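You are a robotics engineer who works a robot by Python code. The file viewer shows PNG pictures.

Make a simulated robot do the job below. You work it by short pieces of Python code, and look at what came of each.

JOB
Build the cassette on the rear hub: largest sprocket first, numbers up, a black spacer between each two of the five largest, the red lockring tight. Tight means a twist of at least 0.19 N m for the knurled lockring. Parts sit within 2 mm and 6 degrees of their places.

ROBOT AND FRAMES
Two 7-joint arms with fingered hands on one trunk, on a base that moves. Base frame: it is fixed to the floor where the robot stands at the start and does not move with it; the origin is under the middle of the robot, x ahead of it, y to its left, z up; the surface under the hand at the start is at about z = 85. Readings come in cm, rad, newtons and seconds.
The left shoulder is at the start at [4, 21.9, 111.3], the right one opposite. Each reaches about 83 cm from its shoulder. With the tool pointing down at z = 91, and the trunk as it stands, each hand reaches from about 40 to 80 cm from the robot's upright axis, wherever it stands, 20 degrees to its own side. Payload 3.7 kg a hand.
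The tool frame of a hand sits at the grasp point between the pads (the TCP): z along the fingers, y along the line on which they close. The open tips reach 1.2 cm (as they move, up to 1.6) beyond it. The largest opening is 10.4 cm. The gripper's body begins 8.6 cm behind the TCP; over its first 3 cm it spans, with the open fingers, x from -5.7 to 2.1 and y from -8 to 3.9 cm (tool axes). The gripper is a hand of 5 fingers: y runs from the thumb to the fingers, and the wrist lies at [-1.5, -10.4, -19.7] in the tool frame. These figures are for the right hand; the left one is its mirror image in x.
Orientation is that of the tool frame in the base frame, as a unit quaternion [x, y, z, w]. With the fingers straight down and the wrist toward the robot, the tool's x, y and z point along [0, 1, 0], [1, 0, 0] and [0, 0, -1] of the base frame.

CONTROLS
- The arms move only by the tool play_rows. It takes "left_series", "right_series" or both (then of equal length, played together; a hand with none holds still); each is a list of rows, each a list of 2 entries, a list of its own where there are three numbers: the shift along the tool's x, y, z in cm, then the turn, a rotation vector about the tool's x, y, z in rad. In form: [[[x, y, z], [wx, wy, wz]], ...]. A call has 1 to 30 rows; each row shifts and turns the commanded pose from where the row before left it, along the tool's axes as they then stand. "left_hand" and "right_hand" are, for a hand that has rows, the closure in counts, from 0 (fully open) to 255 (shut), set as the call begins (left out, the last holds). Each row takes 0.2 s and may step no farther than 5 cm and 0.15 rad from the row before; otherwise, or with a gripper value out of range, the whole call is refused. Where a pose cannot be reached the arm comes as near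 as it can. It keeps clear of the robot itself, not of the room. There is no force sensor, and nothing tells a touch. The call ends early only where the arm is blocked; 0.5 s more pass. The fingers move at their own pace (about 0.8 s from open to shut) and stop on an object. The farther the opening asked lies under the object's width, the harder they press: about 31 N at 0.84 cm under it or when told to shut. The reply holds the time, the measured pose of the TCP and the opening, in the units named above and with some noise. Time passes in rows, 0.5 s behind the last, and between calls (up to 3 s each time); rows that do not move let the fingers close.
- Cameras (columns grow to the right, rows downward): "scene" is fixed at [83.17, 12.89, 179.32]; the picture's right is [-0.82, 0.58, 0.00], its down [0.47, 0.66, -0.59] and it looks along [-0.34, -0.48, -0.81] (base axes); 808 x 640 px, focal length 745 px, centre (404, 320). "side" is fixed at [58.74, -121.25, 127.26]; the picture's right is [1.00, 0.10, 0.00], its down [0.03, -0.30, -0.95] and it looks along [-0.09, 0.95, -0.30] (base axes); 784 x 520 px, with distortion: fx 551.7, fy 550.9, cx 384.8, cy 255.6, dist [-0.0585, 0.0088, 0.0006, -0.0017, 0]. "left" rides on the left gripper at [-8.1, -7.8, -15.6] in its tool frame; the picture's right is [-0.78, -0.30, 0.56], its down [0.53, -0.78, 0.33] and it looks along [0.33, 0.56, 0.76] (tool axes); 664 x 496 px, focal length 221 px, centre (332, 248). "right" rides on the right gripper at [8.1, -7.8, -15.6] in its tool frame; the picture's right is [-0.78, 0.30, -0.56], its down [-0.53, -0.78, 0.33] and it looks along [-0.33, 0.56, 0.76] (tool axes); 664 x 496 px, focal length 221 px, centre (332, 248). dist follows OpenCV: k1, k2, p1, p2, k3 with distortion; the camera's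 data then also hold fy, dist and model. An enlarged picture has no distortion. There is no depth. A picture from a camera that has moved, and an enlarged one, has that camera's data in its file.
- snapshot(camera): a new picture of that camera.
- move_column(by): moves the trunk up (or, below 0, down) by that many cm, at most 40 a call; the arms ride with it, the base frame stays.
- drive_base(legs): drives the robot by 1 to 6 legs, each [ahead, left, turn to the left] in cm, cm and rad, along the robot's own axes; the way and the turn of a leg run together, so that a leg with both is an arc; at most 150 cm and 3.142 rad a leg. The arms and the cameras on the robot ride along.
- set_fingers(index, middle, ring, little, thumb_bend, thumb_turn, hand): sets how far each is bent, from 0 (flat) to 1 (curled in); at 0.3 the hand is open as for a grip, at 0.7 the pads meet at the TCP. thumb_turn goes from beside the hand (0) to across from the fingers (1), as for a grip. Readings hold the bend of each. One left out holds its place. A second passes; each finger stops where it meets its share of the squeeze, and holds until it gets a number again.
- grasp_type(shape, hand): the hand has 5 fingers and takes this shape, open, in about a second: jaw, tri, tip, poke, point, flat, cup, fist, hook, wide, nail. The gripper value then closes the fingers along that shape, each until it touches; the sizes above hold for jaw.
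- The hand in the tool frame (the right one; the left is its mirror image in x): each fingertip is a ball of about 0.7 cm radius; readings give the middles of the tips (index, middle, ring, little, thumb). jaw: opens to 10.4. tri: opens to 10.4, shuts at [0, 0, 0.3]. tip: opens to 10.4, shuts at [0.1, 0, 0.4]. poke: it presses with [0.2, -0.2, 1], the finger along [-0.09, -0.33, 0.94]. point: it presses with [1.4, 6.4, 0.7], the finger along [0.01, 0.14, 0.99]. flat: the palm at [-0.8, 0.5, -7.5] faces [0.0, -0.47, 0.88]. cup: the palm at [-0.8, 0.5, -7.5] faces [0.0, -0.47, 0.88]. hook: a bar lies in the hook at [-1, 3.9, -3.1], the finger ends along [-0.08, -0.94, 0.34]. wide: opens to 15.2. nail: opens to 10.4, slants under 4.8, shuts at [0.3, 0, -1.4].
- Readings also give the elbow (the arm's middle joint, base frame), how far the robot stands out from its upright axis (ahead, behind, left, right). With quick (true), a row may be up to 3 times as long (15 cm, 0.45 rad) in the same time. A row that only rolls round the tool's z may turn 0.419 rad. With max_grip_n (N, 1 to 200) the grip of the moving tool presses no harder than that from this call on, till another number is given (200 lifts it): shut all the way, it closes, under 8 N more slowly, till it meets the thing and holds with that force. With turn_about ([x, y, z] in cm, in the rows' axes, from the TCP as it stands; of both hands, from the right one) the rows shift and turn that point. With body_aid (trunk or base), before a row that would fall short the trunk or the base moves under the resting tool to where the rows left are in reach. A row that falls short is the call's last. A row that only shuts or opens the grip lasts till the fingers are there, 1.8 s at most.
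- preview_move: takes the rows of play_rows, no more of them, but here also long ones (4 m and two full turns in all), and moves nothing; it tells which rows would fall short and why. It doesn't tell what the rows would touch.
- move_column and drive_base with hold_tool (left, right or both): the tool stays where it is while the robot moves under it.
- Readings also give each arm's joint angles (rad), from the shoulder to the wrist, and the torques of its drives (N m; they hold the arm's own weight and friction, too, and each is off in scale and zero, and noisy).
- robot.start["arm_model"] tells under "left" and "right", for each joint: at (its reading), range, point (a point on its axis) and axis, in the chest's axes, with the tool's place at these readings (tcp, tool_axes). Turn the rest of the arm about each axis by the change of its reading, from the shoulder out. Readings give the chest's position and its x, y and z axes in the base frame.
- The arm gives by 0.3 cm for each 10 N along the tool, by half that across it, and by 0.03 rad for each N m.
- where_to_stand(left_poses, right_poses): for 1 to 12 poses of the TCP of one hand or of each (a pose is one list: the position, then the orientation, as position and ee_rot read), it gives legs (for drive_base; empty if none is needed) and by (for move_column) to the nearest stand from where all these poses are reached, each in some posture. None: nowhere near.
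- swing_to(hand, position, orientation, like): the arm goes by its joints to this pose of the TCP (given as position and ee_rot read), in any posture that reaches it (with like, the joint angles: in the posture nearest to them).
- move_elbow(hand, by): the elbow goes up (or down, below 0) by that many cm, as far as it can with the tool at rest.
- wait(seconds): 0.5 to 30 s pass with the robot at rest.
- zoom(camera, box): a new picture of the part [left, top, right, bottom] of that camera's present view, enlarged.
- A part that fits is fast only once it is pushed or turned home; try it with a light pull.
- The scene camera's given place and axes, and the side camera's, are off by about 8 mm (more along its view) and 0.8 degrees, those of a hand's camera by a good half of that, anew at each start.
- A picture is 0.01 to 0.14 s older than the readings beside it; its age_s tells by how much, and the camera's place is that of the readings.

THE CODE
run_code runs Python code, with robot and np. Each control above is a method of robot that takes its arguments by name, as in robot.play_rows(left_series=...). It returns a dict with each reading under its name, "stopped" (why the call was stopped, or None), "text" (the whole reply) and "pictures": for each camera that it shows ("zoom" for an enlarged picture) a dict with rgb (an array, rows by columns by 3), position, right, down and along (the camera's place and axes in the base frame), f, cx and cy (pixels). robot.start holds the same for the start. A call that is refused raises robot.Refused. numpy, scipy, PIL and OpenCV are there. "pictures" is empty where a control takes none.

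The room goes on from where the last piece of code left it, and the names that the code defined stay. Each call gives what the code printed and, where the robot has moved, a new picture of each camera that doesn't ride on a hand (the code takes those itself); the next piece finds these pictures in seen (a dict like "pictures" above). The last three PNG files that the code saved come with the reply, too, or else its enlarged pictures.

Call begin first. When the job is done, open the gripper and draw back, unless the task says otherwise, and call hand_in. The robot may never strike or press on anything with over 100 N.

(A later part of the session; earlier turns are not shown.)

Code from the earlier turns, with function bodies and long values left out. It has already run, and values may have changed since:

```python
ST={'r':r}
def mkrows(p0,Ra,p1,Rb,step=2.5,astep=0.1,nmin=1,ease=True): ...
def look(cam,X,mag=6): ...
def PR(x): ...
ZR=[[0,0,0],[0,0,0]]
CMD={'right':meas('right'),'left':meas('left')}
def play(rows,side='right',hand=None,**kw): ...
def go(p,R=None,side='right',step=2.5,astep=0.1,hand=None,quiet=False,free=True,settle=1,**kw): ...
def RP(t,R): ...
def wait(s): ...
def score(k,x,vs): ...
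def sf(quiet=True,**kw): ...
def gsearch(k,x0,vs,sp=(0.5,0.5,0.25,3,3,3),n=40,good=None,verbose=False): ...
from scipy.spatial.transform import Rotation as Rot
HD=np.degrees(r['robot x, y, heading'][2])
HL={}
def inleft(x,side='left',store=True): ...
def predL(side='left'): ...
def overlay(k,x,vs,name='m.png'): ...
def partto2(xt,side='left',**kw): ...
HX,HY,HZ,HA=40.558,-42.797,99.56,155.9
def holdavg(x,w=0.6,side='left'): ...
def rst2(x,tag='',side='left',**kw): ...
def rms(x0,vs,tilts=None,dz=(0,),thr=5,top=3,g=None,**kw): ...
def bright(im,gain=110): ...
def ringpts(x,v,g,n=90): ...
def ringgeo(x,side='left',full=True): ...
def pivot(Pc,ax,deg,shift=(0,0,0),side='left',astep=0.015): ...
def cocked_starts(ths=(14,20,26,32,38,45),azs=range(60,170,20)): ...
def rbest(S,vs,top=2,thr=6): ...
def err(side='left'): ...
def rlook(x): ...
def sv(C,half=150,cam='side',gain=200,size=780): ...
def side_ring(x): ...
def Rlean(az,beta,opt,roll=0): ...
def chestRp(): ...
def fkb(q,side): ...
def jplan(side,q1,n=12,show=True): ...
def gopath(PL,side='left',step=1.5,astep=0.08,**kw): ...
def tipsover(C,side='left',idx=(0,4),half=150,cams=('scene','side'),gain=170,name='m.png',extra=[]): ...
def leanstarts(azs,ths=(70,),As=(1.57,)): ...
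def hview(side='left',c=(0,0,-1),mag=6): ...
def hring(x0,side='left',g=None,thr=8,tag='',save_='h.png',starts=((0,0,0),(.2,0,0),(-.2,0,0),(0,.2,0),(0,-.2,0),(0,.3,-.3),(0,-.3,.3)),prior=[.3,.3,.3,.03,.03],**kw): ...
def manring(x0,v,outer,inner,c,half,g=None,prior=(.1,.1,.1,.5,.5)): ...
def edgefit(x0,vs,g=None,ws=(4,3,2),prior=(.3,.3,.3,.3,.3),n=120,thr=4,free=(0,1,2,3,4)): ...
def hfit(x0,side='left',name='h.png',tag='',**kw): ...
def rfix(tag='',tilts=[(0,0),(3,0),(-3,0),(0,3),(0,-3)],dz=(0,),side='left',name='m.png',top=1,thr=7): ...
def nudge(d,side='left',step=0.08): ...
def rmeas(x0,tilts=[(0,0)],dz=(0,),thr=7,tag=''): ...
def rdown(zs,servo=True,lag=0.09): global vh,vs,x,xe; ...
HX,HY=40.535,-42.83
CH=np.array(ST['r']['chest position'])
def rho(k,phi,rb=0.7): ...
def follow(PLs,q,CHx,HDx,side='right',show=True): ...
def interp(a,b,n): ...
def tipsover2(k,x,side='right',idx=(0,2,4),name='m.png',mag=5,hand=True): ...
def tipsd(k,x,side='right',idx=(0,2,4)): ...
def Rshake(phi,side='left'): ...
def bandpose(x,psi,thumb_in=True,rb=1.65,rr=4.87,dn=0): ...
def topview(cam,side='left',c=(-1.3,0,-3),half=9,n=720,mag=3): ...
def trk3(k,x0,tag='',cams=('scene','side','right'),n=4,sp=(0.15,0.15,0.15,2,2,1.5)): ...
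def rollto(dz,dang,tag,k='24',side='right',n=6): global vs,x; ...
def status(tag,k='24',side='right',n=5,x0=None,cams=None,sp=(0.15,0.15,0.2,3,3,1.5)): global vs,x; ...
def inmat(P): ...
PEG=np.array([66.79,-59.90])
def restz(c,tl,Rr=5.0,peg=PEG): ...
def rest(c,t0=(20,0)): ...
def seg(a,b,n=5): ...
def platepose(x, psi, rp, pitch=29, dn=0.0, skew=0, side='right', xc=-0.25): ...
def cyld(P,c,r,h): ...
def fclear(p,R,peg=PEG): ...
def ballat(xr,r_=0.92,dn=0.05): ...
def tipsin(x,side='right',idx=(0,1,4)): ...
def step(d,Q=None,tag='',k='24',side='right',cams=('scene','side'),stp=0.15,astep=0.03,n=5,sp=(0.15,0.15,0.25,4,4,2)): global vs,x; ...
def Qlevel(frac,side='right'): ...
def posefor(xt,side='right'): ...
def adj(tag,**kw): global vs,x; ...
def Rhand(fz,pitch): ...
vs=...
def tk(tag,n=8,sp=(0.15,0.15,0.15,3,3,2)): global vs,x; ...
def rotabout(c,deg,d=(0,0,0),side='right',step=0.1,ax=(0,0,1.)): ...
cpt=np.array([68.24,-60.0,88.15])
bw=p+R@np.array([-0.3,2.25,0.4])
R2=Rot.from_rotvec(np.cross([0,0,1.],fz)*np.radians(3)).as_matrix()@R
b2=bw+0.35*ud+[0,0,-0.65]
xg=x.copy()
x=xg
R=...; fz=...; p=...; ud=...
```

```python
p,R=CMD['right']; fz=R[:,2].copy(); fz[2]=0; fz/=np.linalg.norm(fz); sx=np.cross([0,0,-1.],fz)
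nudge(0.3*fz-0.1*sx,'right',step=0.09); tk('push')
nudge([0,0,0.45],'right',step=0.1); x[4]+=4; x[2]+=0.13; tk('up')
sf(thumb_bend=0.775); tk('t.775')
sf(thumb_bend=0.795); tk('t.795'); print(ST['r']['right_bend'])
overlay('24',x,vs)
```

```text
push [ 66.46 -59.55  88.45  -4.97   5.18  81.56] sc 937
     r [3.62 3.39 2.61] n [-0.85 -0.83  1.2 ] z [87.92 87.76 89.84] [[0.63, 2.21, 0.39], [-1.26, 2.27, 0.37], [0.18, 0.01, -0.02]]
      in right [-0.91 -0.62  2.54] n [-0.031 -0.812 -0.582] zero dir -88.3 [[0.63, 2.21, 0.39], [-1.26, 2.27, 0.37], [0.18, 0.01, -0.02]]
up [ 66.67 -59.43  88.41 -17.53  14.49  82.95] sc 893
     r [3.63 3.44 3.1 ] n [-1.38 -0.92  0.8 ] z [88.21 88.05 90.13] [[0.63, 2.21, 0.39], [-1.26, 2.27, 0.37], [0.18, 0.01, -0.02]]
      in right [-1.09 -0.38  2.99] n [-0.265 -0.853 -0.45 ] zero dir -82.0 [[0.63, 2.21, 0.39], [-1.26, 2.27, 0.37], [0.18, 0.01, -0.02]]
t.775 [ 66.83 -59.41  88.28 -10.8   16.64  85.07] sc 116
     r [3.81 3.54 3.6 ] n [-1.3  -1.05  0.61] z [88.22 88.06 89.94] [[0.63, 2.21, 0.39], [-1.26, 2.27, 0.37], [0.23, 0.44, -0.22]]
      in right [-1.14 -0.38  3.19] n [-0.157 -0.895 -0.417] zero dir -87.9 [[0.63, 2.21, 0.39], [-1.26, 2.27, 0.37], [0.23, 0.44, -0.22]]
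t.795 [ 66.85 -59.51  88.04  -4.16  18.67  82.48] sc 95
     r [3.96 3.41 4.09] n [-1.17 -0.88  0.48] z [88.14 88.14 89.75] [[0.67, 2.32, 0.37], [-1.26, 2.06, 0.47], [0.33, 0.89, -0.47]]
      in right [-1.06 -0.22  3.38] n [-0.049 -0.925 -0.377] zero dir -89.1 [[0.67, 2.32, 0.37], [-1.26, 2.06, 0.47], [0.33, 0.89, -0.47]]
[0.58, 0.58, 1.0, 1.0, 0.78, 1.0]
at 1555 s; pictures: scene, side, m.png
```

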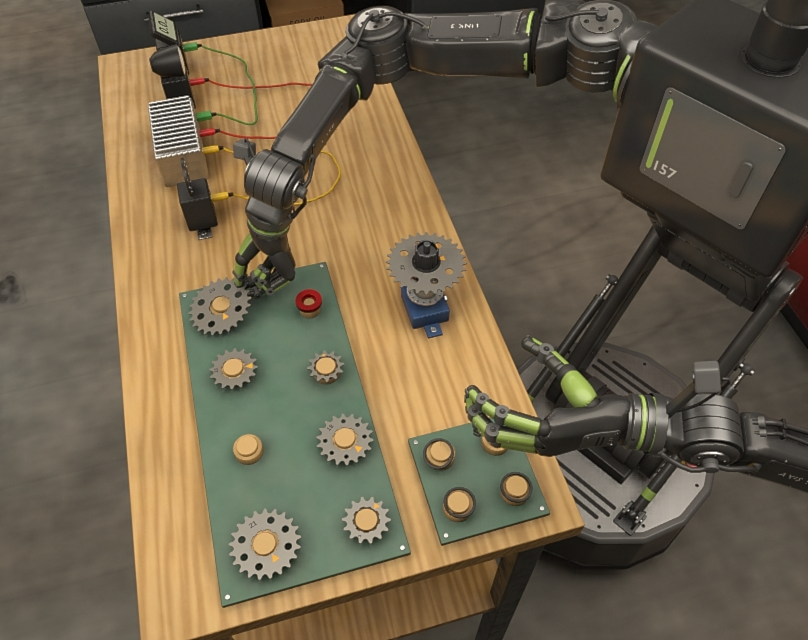

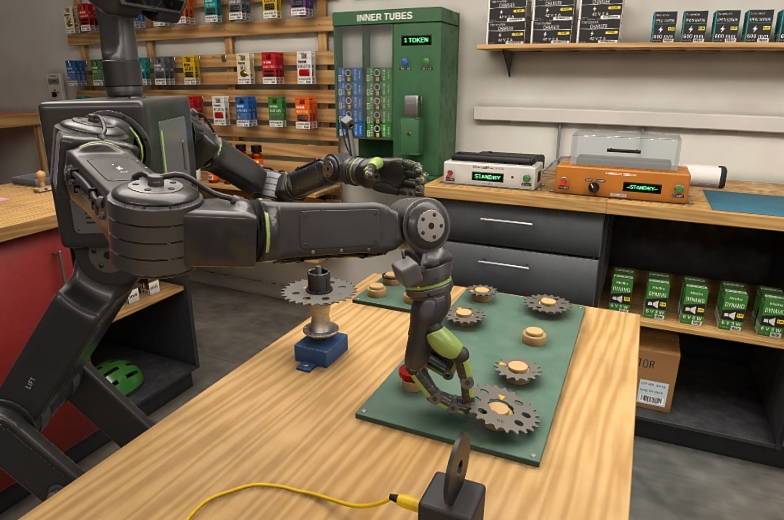

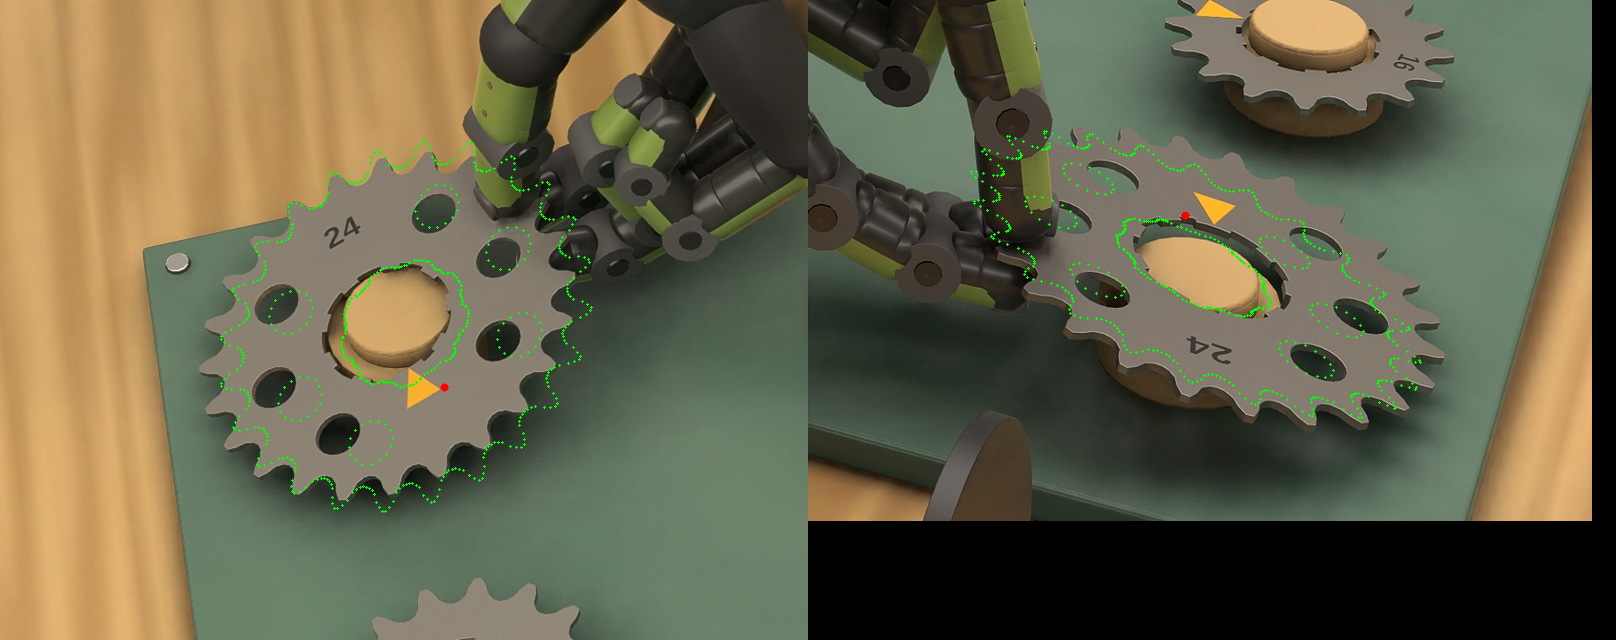

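```python
x=np.array([67.15,-59.8,88.2,2,15,78.]); tk('refit',n=30,sp=(0.2,0.2,0.15,4,4,4))
overlay('24',x,vs)
```

```text
refit [ 67.23 -59.69  88.15   0.81  13.73  77.97] sc 935
     r [4.35 3.83 4.33] n [-0.94 -0.85  0.69] z [88.14 88.14 89.75] [[0.67, 2.32, 0.37], [-1.26, 2.06, 0.47], [0.33, 0.89, -0.47]]
      in right [-0.93 -0.56  3.61] n [ 0.048 -0.895 -0.444] zero dir -87.9 [[0.67, 2.32, 0.37], [-1.26, 2.06, 0.47], [0.33, 0.89, -0.47]]
at 1555 s; pictures: m.png
```

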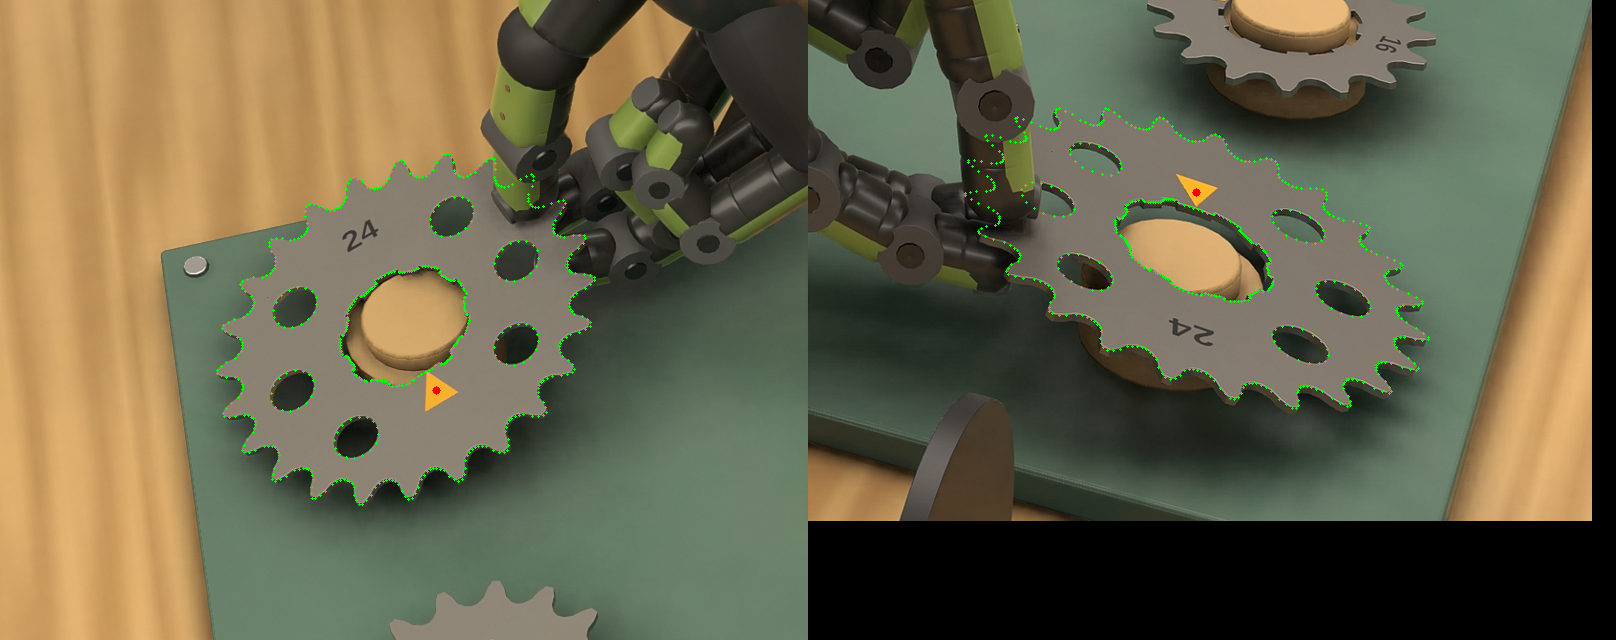

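```python
d=np.r_[PEG-x[:2],0]+[-0.05,0,0]
nudge(d,'right',step=0.08); x[:2]+=d[:2]; tk('back',n=12,sp=(0.2,0.2,0.15,3,3,3)); print(x[:2]-PEG)
nudge([0,0,-0.3],'right',step=0.08); x[4]-=2.7; x[2]-=0.1; tk('down',n=10)
print(x[:2]-PEG,fclear(*CMD['right']))
overlay('24',x,vs)
```

```text
back [ 67.27 -59.99  87.91   3.61  16.22  74.55] sc 991
     r [4.77 4.48 4.99] n [-0.79 -1.06  0.68] z [88.33 88.09 89.84] [[0.48, 2.14, 0.4], [-1.23, 2.23, 0.5], [0.33, 0.89, -0.47]]
      in right [-0.92 -0.71  4.18] n [ 0.089 -0.913 -0.397] zero dir -86.0 [[0.48, 2.14, 0.4], [-1.23, 2.23, 0.5], [0.33, 0.89, -0.47]]
[ 0.476 -0.091]
down [ 67.26 -59.97  87.97   1.39  12.68  74.62] sc 979
     r [4.89 4.48 4.93] n [-1.1  -1.18  0.59] z [87.85 87.73 89.52] [[0.64, 2.33, 0.39], [-1.23, 2.23, 0.5], [0.44, 0.87, -0.5]]
      in right [-0.92 -0.99  3.94] n [ 0.061 -0.887 -0.459] zero dir -85.3 [[0.64, 2.33, 0.39], [-1.23, 2.23, 0.5], [0.44, 0.87, -0.5]]
[ 0.473 -0.068] (np.float64(0.29), np.float64(1.64))
at 1559 s; pictures: scene, side, m.png
```

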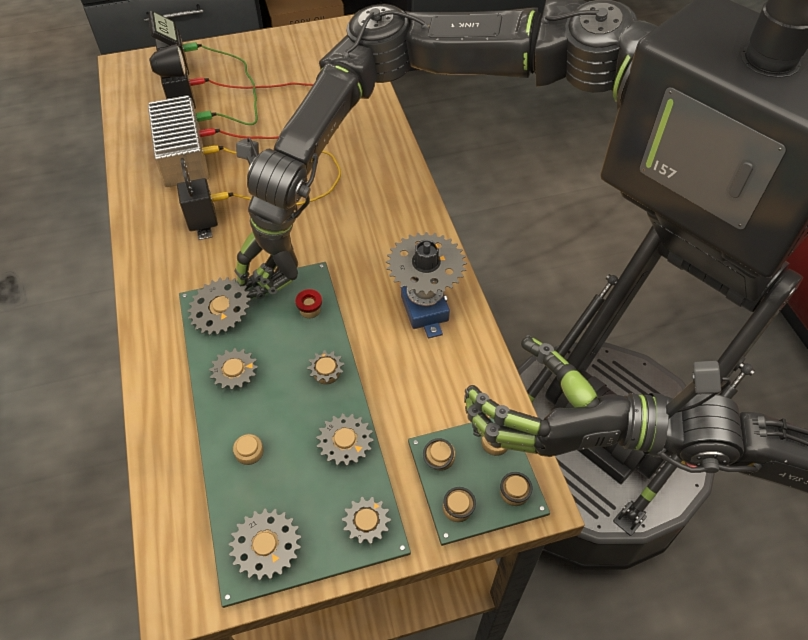

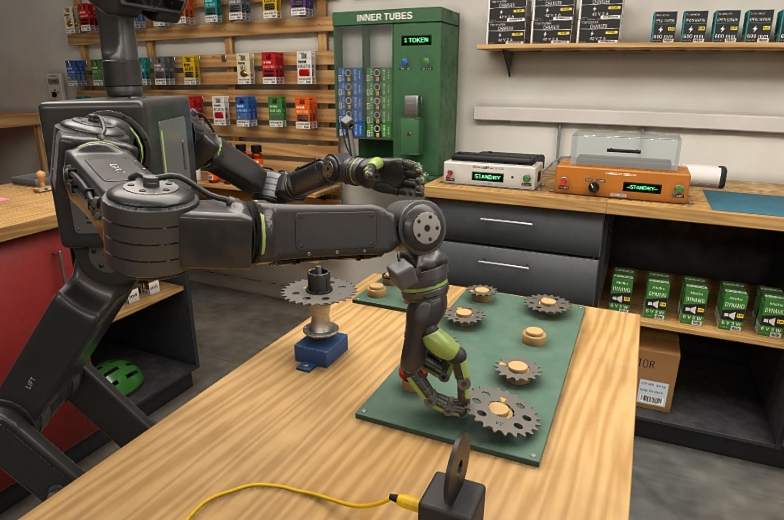

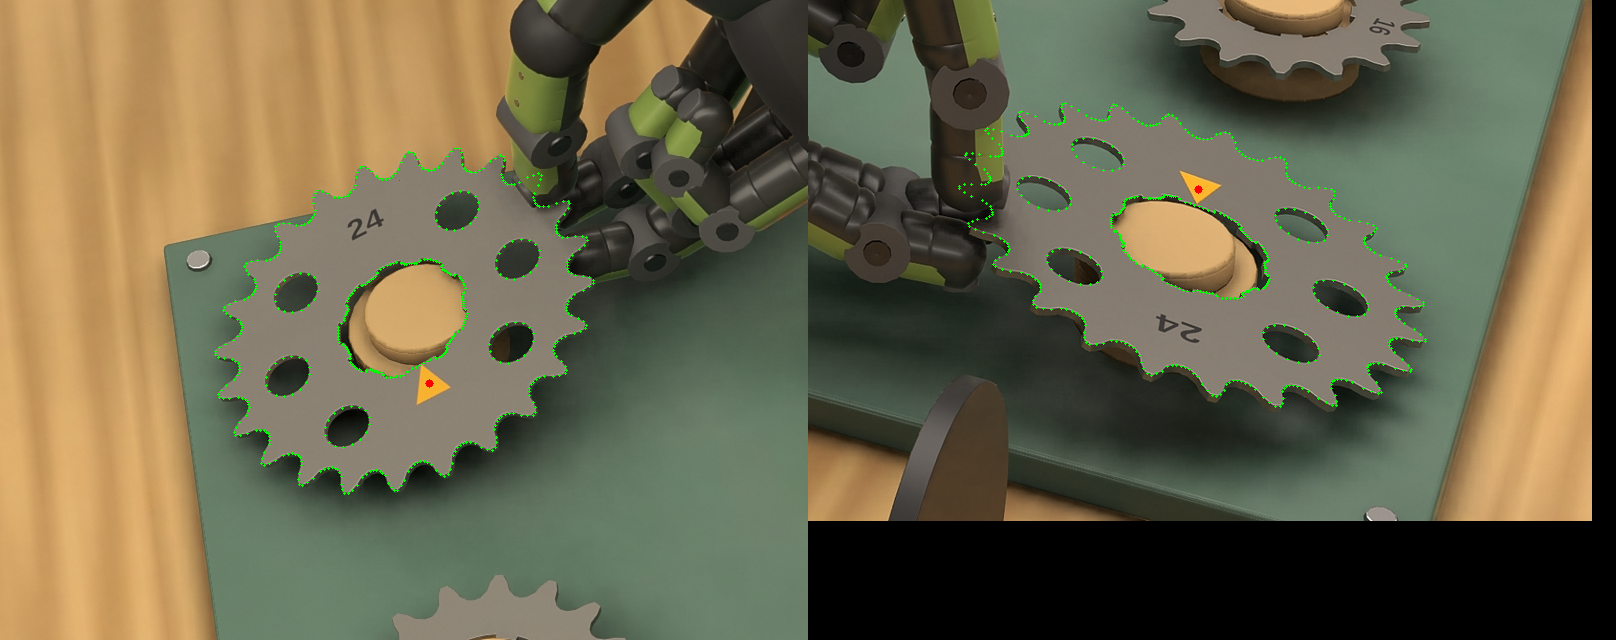

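```python
sf(thumb_bend=0.71); tk('open')
p,R=CMD['right']; bw=p+R@np.array([-0.3,2.25,0.4]); ps=np.degrees(np.arctan2(*(bw-x[:3])[[1,0]]))%360; print('psi',ps)
for dn in (0.05,0.1,0.15): print(dn,fclear(*platepose(x,ps,3.6,pitch=28,dn=dn,xc=-0.35)))
pp,Rp=platepose(x,ps,3.6,pitch=28,dn=0.1,xc=-0.35)
print(np.round(pp-p,2),np.degrees(Rot.from_matrix(Rp@R.T).as_rotvec()).round(1))
for p_,R_ in interp((p,R),(pp,Rp),3):
    go(p_,R_,step=0.1,astep=0.02,quiet=True,free=False); x0=x.copy(); tk('in',n=5)
    if np.linalg.norm(x[:3]-x0[:3])>0.2: print('moved'); break
overlay('24',x,vs)
```

```text
open [ 67.25 -59.98  87.93   2.24  14.76  74.26] sc 959
     r [4.85 4.5  3.55] n [-1.22 -1.24  1.43] z [87.85 87.8  90.12] [[0.64, 2.33, 0.39], [-1.04, 2.22, 0.41], [0.02, -0.59, 0.28]]
      in right [-0.91 -0.95  3.96] n [ 0.07  -0.903 -0.424] zero dir -85.2 [[0.64, 2.33, 0.39], [-1.04, 2.22, 0.41], [0.02, -0.59, 0.28]]
psi 179.84090268522735
0.05 (np.float64(0.64), np.float64(0.69))
0.1 (np.float64(0.59), np.float64(0.69))
0.15 (np.float64(0.54), np.float64(0.69))
[ 1.23 -0.1   0.05] [6.2 2.2 7.1]
in [ 67.25 -59.98  87.93   2.26  14.75  74.26] sc 934
     r [4.47 4.19 3.12] n [-0.86 -0.86  1.77] z [88.09 88.09 90.33] [[0.64, 2.33, 0.39], [-1.04, 2.22, 0.41], [0.02, -0.59, 0.28]]
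      in right [-0.69 -0.72  3.69] n [ 0.048 -0.896 -0.441] zero dir -82.2 [[0.64, 2.33, 0.39], [-1.04, 2.22, 0.41], [0.02, -0.59, 0.28]]
in [ 67.27 -60.    87.91   3.91  16.17  74.38] sc 949
     r [3.99 3.77 2.69] n [-0.83 -0.83  1.82] z [88.04 88.11 90.29] [[0.64, 2.33, 0.39], [-1.04, 2.22, 0.41], [0.02, -0.59, 0.28]]
      in right [-0.48 -0.49  3.44] n [ 0.052 -0.9   -0.432] zero dir -80.0 [[0.64, 2.33, 0.39], [-1.04, 2.22, 0.41], [0.02, -0.59, 0.28]]
in [ 67.28 -60.    87.9    3.52  17.38  74.45] sc 961
     r [3.73 3.61 2.48] n [-0.79 -0.74  1.88] z [88.08 88.21 90.32] [[0.64, 2.33, 0.39], [-1.04, 2.22, 0.41], [0.02, -0.59, 0.28]]
      in right [-0.33 -0.25  3.18] n [ 0.022 -0.903 -0.428] zero dir -76.7 [[0.64, 2.33, 0.39], [-1.04, 2.22, 0.41], [0.02, -0.59, 0.28]]
at 1564 s; pictures: scene, side, m.png
```

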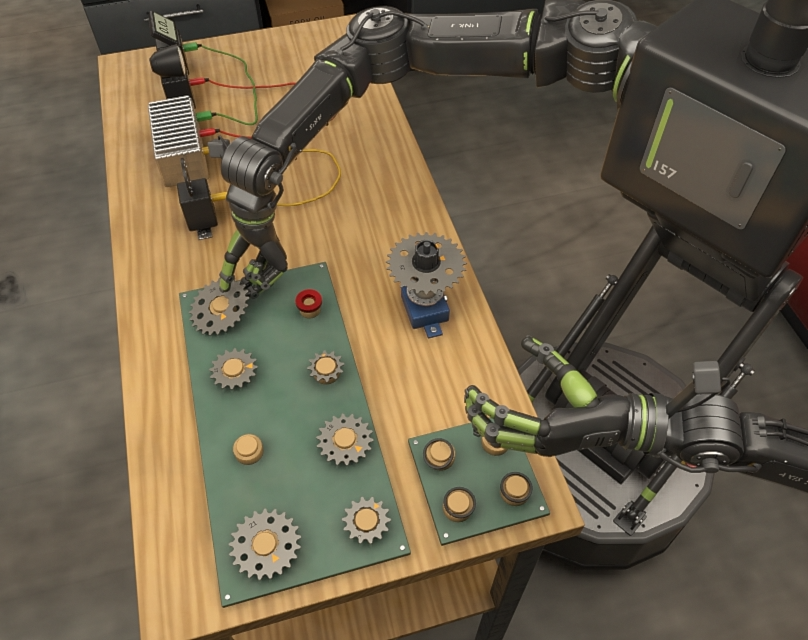

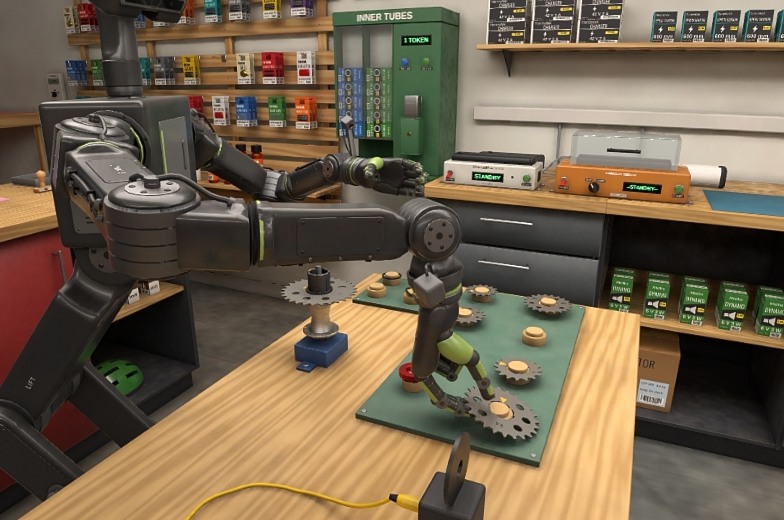

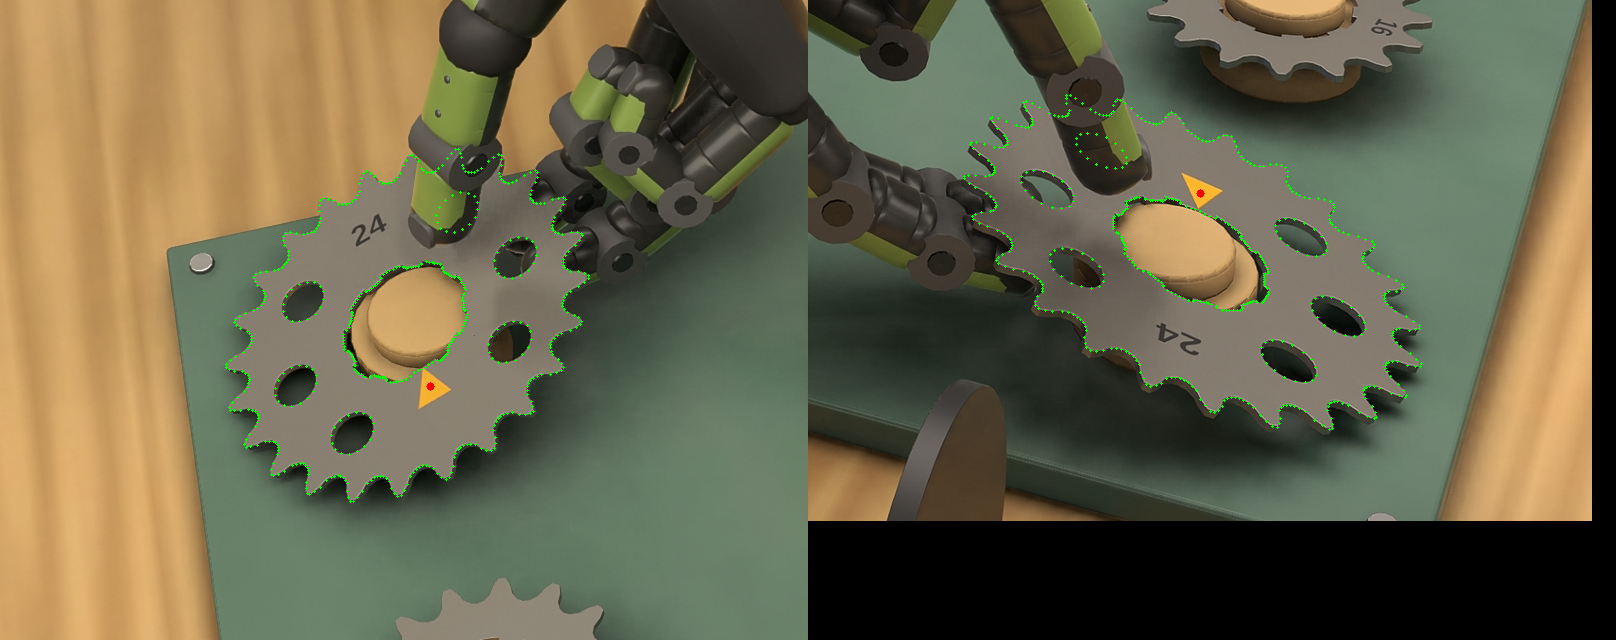

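```python
nudge([0.1,0,-0.12],'right',step=0.06); tk('set')
sf(thumb_bend=0.79); tk('t.79')
sf(index=0.605,middle=0.588,thumb_bend=0.803); tk('sq'); print(ST['r']['right_bend'])
wait(1); tk('sq'); print(ST['r']['right_bend'])
overlay('24',x,vs)
```

```text
set [ 67.28 -60.    87.9    3.46  17.43  74.45] sc 948
     r [3.56 3.44 2.31] n [-1.01 -0.96  1.67] z [87.83 87.96 90.07] [[0.64, 2.33, 0.39], [-1.04, 2.22, 0.41], [0.02, -0.59, 0.28]]
      in right [-0.33 -0.27  3.02] n [ 0.021 -0.904 -0.428] zero dir -76.6 [[0.64, 2.33, 0.39], [-1.04, 2.22, 0.41], [0.02, -0.59, 0.28]]
t.79 [ 67.28 -60.    87.91   3.65  16.8   74.35] sc 935
     r [3.55 3.44 3.53] n [-0.94 -0.89  0.75] z [87.86 87.99 89.51] [[0.64, 2.33, 0.39], [-1.04, 2.22, 0.41], [0.39, 0.82, -0.39]]
      in right [-0.33 -0.27  3.02] n [ 0.024 -0.899 -0.437] zero dir -76.7 [[0.64, 2.33, 0.39], [-1.04, 2.22, 0.41], [0.39, 0.82, -0.39]]
sq [ 67.25 -59.93  87.92  -0.57  15.63  75.87] sc 930
     r [3.44 3.47 3.7 ] n [-0.64 -0.8   0.61] z [88.12 87.97 89.41] [[0.58, 1.97, 0.37], [-1.04, 2.22, 0.41], [0.39, 1.0, -0.47]]
      in right [-0.4  -0.26  2.98] n [-0.048 -0.889 -0.455] zero dir -76.0 [[0.58, 1.97, 0.37], [-1.04, 2.22, 0.41], [0.39, 1.0, -0.47]]
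[0.6, 0.58, 1.0, 1.0, 0.78, 1.0]
sq [ 67.25 -59.92  87.92  -0.91  16.05  76.04] sc 916
     r [3.43 3.46 3.71] n [-0.65 -0.8   0.61] z [88.14 87.99 89.43] [[0.58, 1.97, 0.37], [-1.04, 2.22, 0.41], [0.39, 1.0, -0.47]]
      in right [-0.41 -0.27  2.99] n [-0.054 -0.892 -0.449] zero dir -75.9 [[0.58, 1.97, 0.37], [-1.04, 2.22, 0.41], [0.39, 1.0, -0.47]]
[0.6, 0.58, 1.0, 1.0, 0.78, 1.0]
at 1569 s; pictures: scene, side, m.png
```

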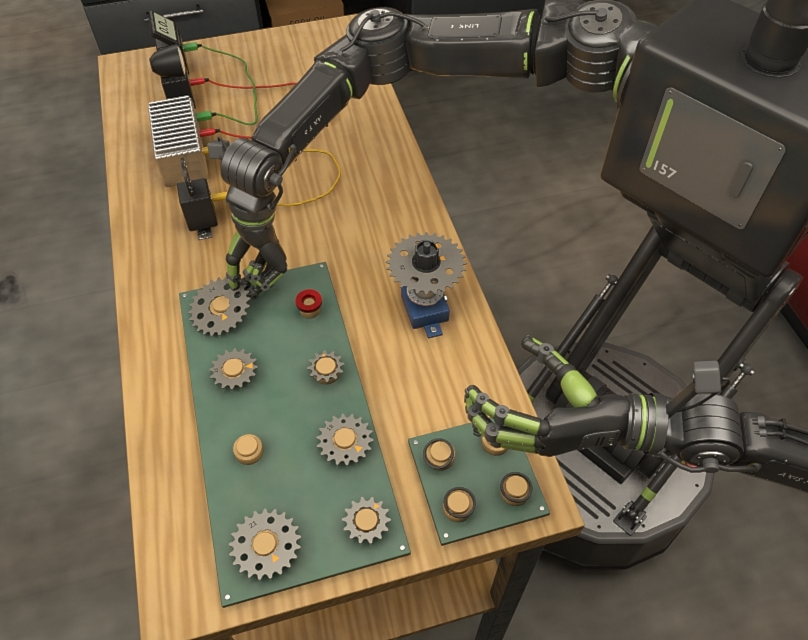

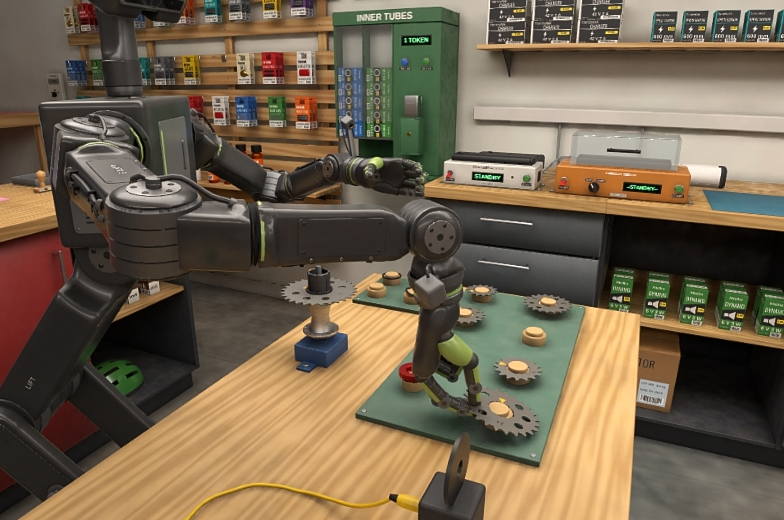

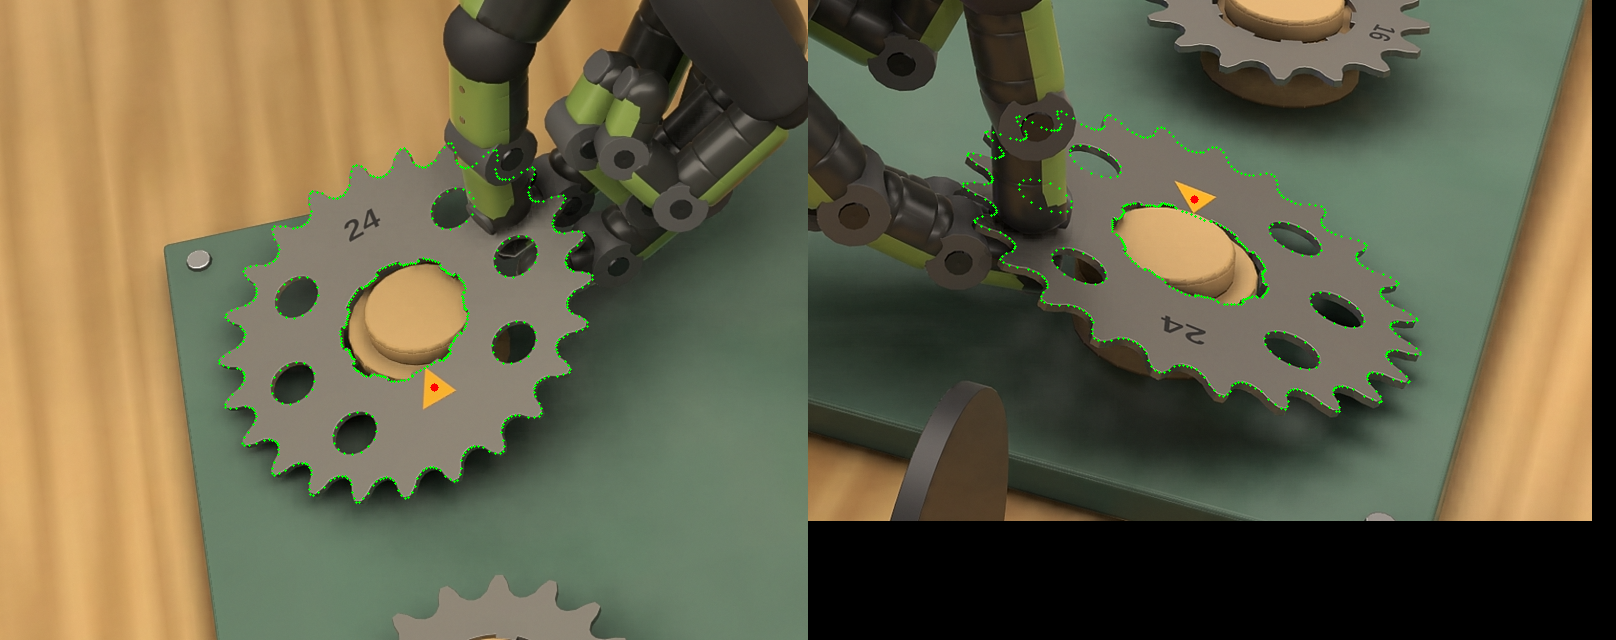

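```python
step([0.05,0,0.5],tag='l1',n=8)
step([0.05,0,0.6],tag='l2',n=8)
step([0,0,0.9],Qlevel(1/3),'v1',stp=0.25,astep=0.03)
step([0,0,0.9],Qlevel(1/2),'v2',stp=0.25,astep=0.03)
step([0,0,0.8],Qlevel(1),'v3',stp=0.25,astep=0.03)
print('pitch %.1f'%np.degrees(np.arcsin(-HL['right'][1][2,2])))
overlay('24',x,vs)
```

```text
l1 [ 67.25 -59.86  88.06  -3.13  20.56  77.8 ] sc 934
     d [-0.05  0.06 -0.36 -2.23  4.51  1.76] low 86.16
     r [3.47 3.45 3.85] n [-0.57 -0.73  0.66] z [88.66 88.44 89.95] [[0.58, 1.97, 0.37], [-1.13, 2.27, 0.47], [0.39, 1.0, -0.47]]
      in right [-0.46  0.03  3.2 ] n [-0.092 -0.922 -0.376] zero dir -75.9 [[0.58, 1.97, 0.37], [-1.13, 2.27, 0.47], [0.39, 1.0, -0.47]]
l2 [ 67.27 -60.    88.58  -3.74  22.45  77.09] sc 923
     d [-0.04 -0.14 -0.08 -0.61  1.89 -0.71] low 86.53
     r [3.41 3.43 3.84] n [-0.48 -0.62  0.73] z [89.37 89.15 90.66] [[0.58, 1.97, 0.37], [-1.13, 2.27, 0.47], [0.39, 1.0, -0.47]]
      in right [-0.31  0.11  3.22] n [-0.101 -0.933 -0.344] zero dir -74.8 [[0.58, 1.97, 0.37], [-1.13, 2.27, 0.47], [0.39, 1.0, -0.47]]
v1 [ 67.32 -59.9   89.53  -2.62  15.16  77.24] sc 933
     d [ 0.05  0.1   0.04 -0.12  0.19  0.15] low 88.07
     r [3.51 3.47 3.94] n [-0.69 -0.83  0.52] z [89.69 89.5  90.98] [[0.58, 1.97, 0.37], [-1.13, 2.27, 0.47], [0.39, 1.0, -0.47]]
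      in right [-0.41  0.05  3.24] n [-0.104 -0.934 -0.341] zero dir -74.9 [[0.58, 1.97, 0.37], [-1.13, 2.27, 0.47], [0.39, 1.0, -0.47]]
v2 [ 67.34 -59.91  90.34  -1.6    8.58  77.26] sc 917
     d [ 0.02 -0.01 -0.09 -0.29  1.    0.02] low 89.43
     r [3.48 3.44 3.93] n [-0.63 -0.77  0.57] z [90.15 89.97 91.41] [[0.58, 1.97, 0.37], [-1.13, 2.27, 0.47], [0.39, 1.0, -0.47]]
      in right [-0.4   0.12  3.3 ] n [-0.108 -0.94  -0.324] zero dir -74.7 [[0.58, 1.97, 0.37], [-1.13, 2.27, 0.47], [0.39, 1.0, -0.47]]
v3 [ 67.39 -59.99  91.06   0.22   0.86  77.1 ] sc 935
     d [ 0.05 -0.08 -0.08  0.22  0.86 -0.16] low 90.81
     r [3.47 3.48 3.93] n [-0.64 -0.77  0.56] z [90.38 90.25 91.58] [[0.58, 1.97, 0.37], [-1.13, 2.27, 0.47], [0.39, 1.0, -0.47]]
      in right [-0.31  0.17  3.37] n [-0.104 -0.945 -0.31 ] zero dir -74.6 [[0.58, 1.97, 0.37], [-1.13, 2.27, 0.47], [0.39, 1.0, -0.47]]
pitch 18.1
at 1576 s; pictures: scene, side, m.png
```

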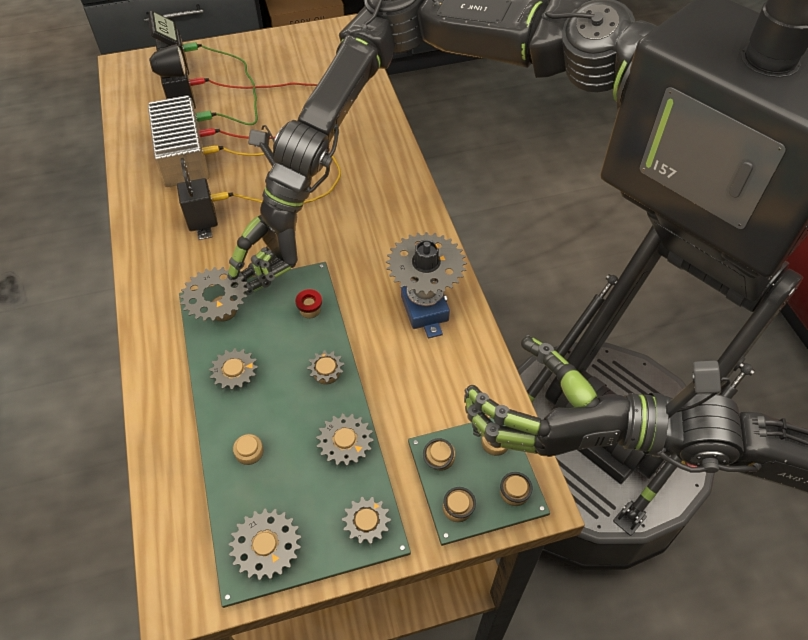

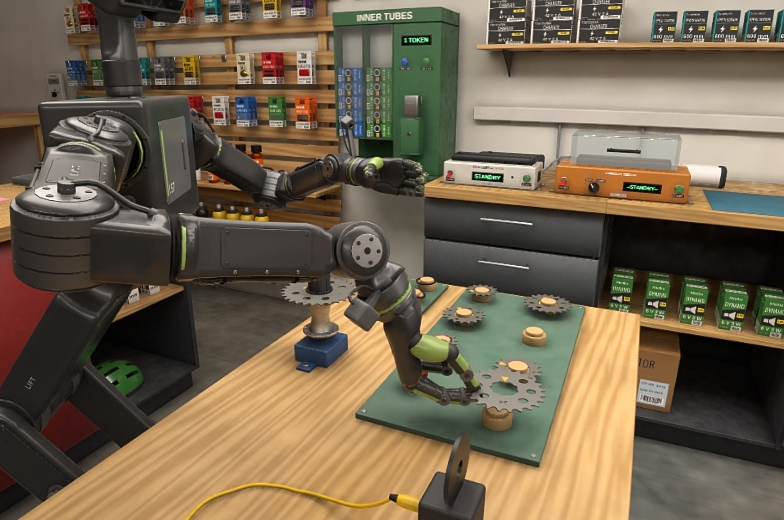

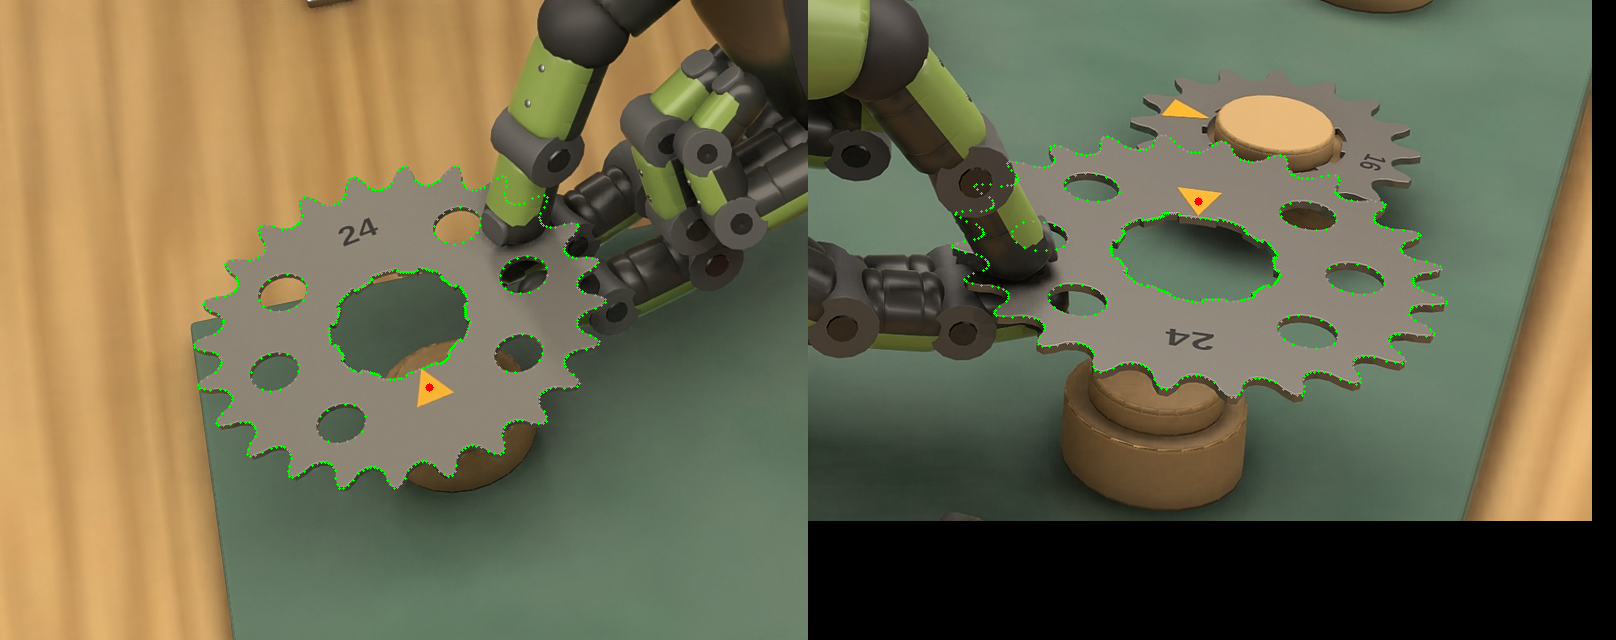

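```python
W=[[65,-58,97,0,0,82],[60,-54,102.5,0,0,100],[55,-50.5,103.3,0,0,125],[49,-47,103.3,0,0,150],[44.5,-44.5,103,0,0,HA],[HX,HY,102,0,0,HA],[HX,HY,99.2,0,0,HA]]
ok=follow([posefor(w) for w in W],np.array(ST['r']['right_joint angles']),CH,HD,'right',show=False); print(np.round(ok,2))
if ok and min(ok)>0.1:
    for w in W[:5]:
        partto2(w,side='right',step=0.6,astep=0.035,quiet=True)
        xp=predL('right'); x,vs=trk3('24',xp,'c',n=6,cams=('scene','side')); print('    d',np.round(x-xp,2),ST['r']['right_joint angles'],ST['r']['right_elbow']); tipsin(x)
        if np.abs(x-xp)[:3].max()>0.6 or np.abs(x-xp)[3:].max()>6: break
    overlay('24',x,vs)
```

```text
[0.7  0.6  0.65 0.67 0.56 0.39 0.38]
c [ 65.02 -57.97  96.96   0.06  -0.4   82.1 ] sc 925
    d [-0.02  0.03 -0.11  0.07 -0.46  0.14] [1.241, 1.372, -1.278, 1.806, -1.874, 0.981, 0.597] [21.3, -75.24, 115.43]
     r [3.41 3.43 3.87] n [-0.49 -0.62  0.71] z [96.35 96.22 97.55] [[0.58, 1.97, 0.37], [-1.13, 2.27, 0.47], [0.39, 1.0, -0.47]]
c [ 59.9  -53.91 102.44   0.08  -0.4  100.68] sc 907
    d [-0.12  0.08 -0.05  0.1  -0.38  0.68] [1.297, 1.494, -1.192, 1.916, -1.571, 1.059, 0.204] [17.66, -76.65, 117.08]
     r [3.42 3.39 3.88] n [-0.72 -0.85  0.48] z [101.61 101.47 102.81] [[0.58, 1.97, 0.37], [-1.13, 2.27, 0.47], [0.39, 1.0, -0.47]]
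c [ 54.91 -50.38 103.22   0.12   0.12 125.45] sc 889
    d [-0.11  0.12 -0.11  0.1   0.07  0.41] [1.281, 1.529, -1.157, 1.857, -1.232, 1.161, -0.377] [16.81, -77.04, 117.03]
     r [3.55 3.49 4.01] n [-0.58 -0.71  0.62] z [102.55 102.42 103.75] [[0.58, 1.97, 0.37], [-1.13, 2.27, 0.47], [0.39, 1.0, -0.47]]
c [ 48.79 -46.98 103.15  -0.08   0.15 150.17] sc 726
    d [-0.2  -0.01 -0.18 -0.09  0.09  0.17] [1.264, 1.496, -1.134, 1.817, -1.058, 1.346, -0.796] [17.74, -76.88, 116.91]
     r [3.41 3.37 3.88] n [-0.52 -0.66  0.67] z [102.54 102.41 103.74] [[0.58, 1.97, 0.37], [-1.13, 2.27, 0.47], [0.39, 1.0, -0.47]]
c [ 44.31 -44.6  102.78   0.05  -0.1  155.95] sc 718
    d [-0.17 -0.05 -0.22  0.05 -0.12  0.14] [1.241, 1.55, -1.133, 1.96, -1.026, 1.321, -0.819] [16.34, -77.36, 117.57]
     r [3.57 3.53 4.04] n [-0.54 -0.67  0.66] z [102.15 102.02 103.35] [[0.58, 1.97, 0.37], [-1.13, 2.27, 0.47], [0.39, 1.0, -0.47]]
at 1591 s; pictures: scene, side, m.png
```

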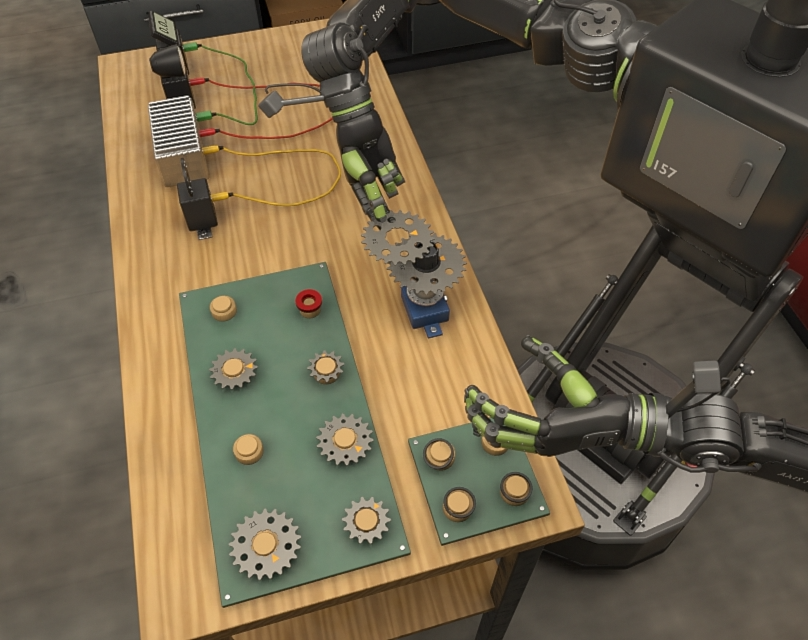

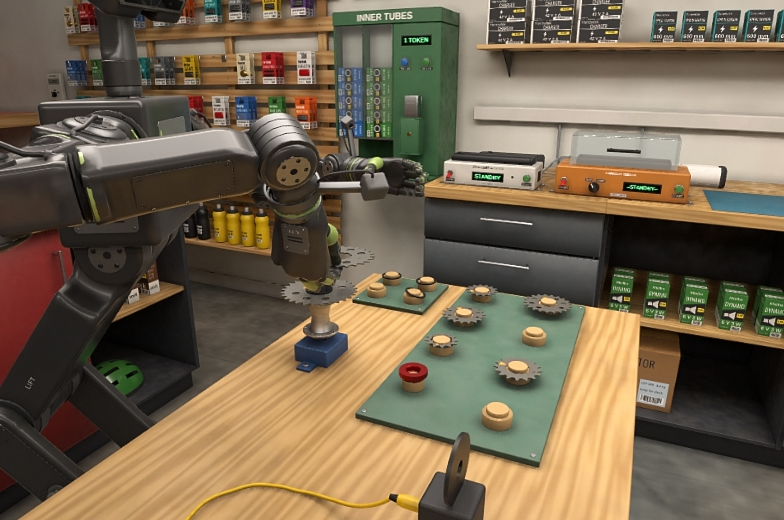

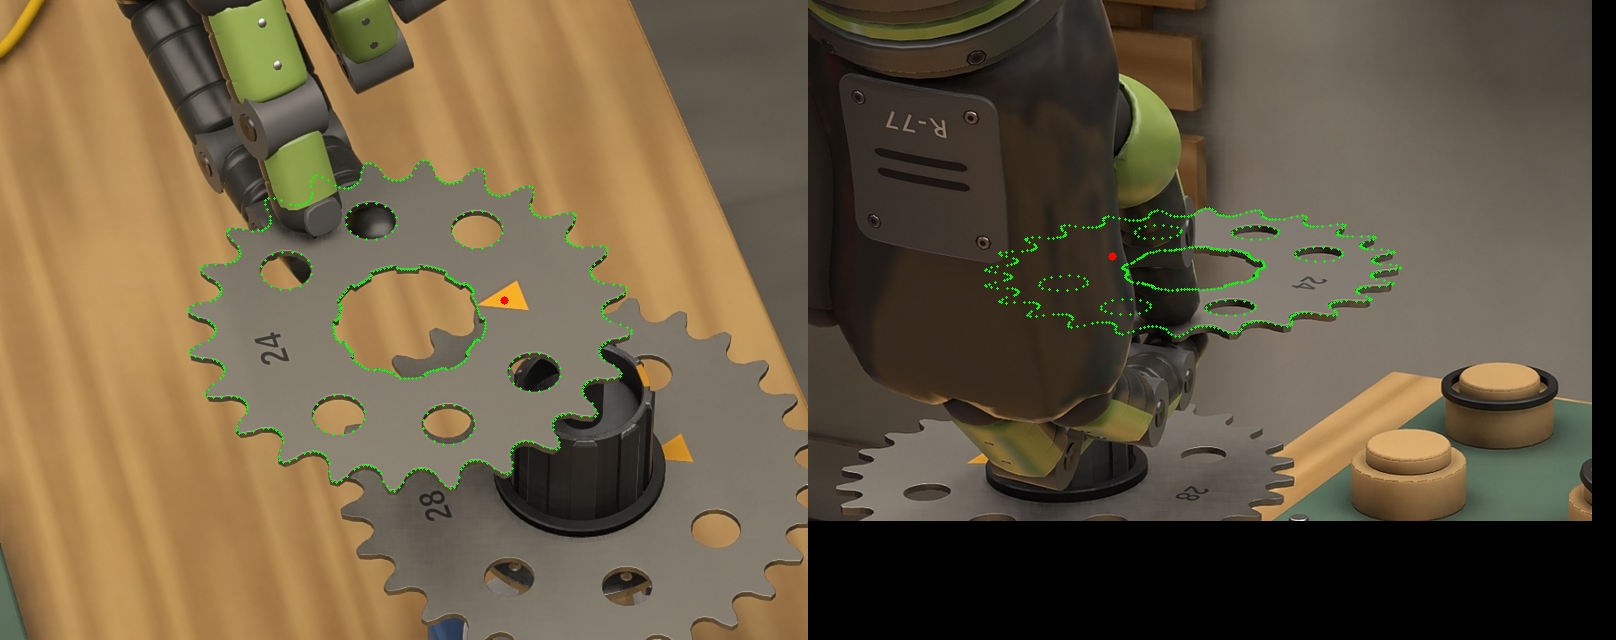

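```python
HC=np.array([40.54,-42.82]); HA=156.0
def servo(z,k='24',side='right',it=1,g=0.85,tag='',rot=True,lat=True,n=3,cams=('scene','side'),tilt=(0,0),stp=0.08):
    global x,vs
    for i in range(it):
        t,Rd=PR(x); tt,Rt=PR(np.r_[HC,z,tilt,HA]); rv=Rot.from_matrix(Rt@Rd.T).as_rotvec()*(g if rot else 0)
        d=tt-t; d[:2]*=(g if lat else 0); Q=Rot.from_rotvec(rv).as_matrix(); p,R=CMD[side]
        go(t+d+Q@(p-t),Q@R,side=side,step=stp,astep=0.015,quiet=True,free=False,settle=2)
        xp=RP(t+d,Q@Rd); v_=[look(c,xp[:3],6 if c in('scene','side') else 2.8) for c in cams]
        b=gsearch(k,xp,v_,sp=(0.1,0.1,0.12,2,2,1),n=n); x=np.array([a for a in b if np.size(a)==6][0] if isinstance(b,tuple) else b); vs=v_
        print(tag,'z %.2f->%.2f'%(z,x[2]),'off',np.round(x[:2]-HC,3),'tilt',np.round(x[3:5],1),'zero %.1f'%x[5],'sc',score(k,x,vs))
inleft(x,'right')
partto2([*HC,102.6,0,0,HA],side='right',step=0.4,quiet=True)
x,vs=trk3('24',predL('right'),'over',n=6,cams=('scene','side'))
servo(101.3,stp=0.2); servo(100.4,stp=0.15); servo(100.0,it=3)
overlay('24',x,vs)
```

```text
in right [-0.45  0.42  3.37] n [-0.106 -0.944 -0.311] zero dir -74.7 [[0.58, 1.97, 0.37], [-1.13, 2.27, 0.47], [0.39, 1.0, -0.47]]
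over [ 40.54 -42.85 102.66  -0.01   0.04 156.61] sc 760
 z 101.30->101.22 off [-0.018  0.025] tilt [-0.4 -0.3] zero 156.0 sc 774
 z 100.40->100.45 off [ 0.025 -0.042] tilt [-0.   0.2] zero 155.9 sc 765
 z 100.00->100.06 off [0.014 0.048] tilt [0.3 0. ] zero 156.0 sc 762
 z 100.00->99.98 off [0.017 0.052] tilt [ 0.  -0.3] zero 156.0 sc 736
 z 100.00->99.97 off [ 0.064 -0.023] tilt [-0.4  0.1] zero 155.9 sc 750
at 1601 s; pictures: scene, side, m.png
```

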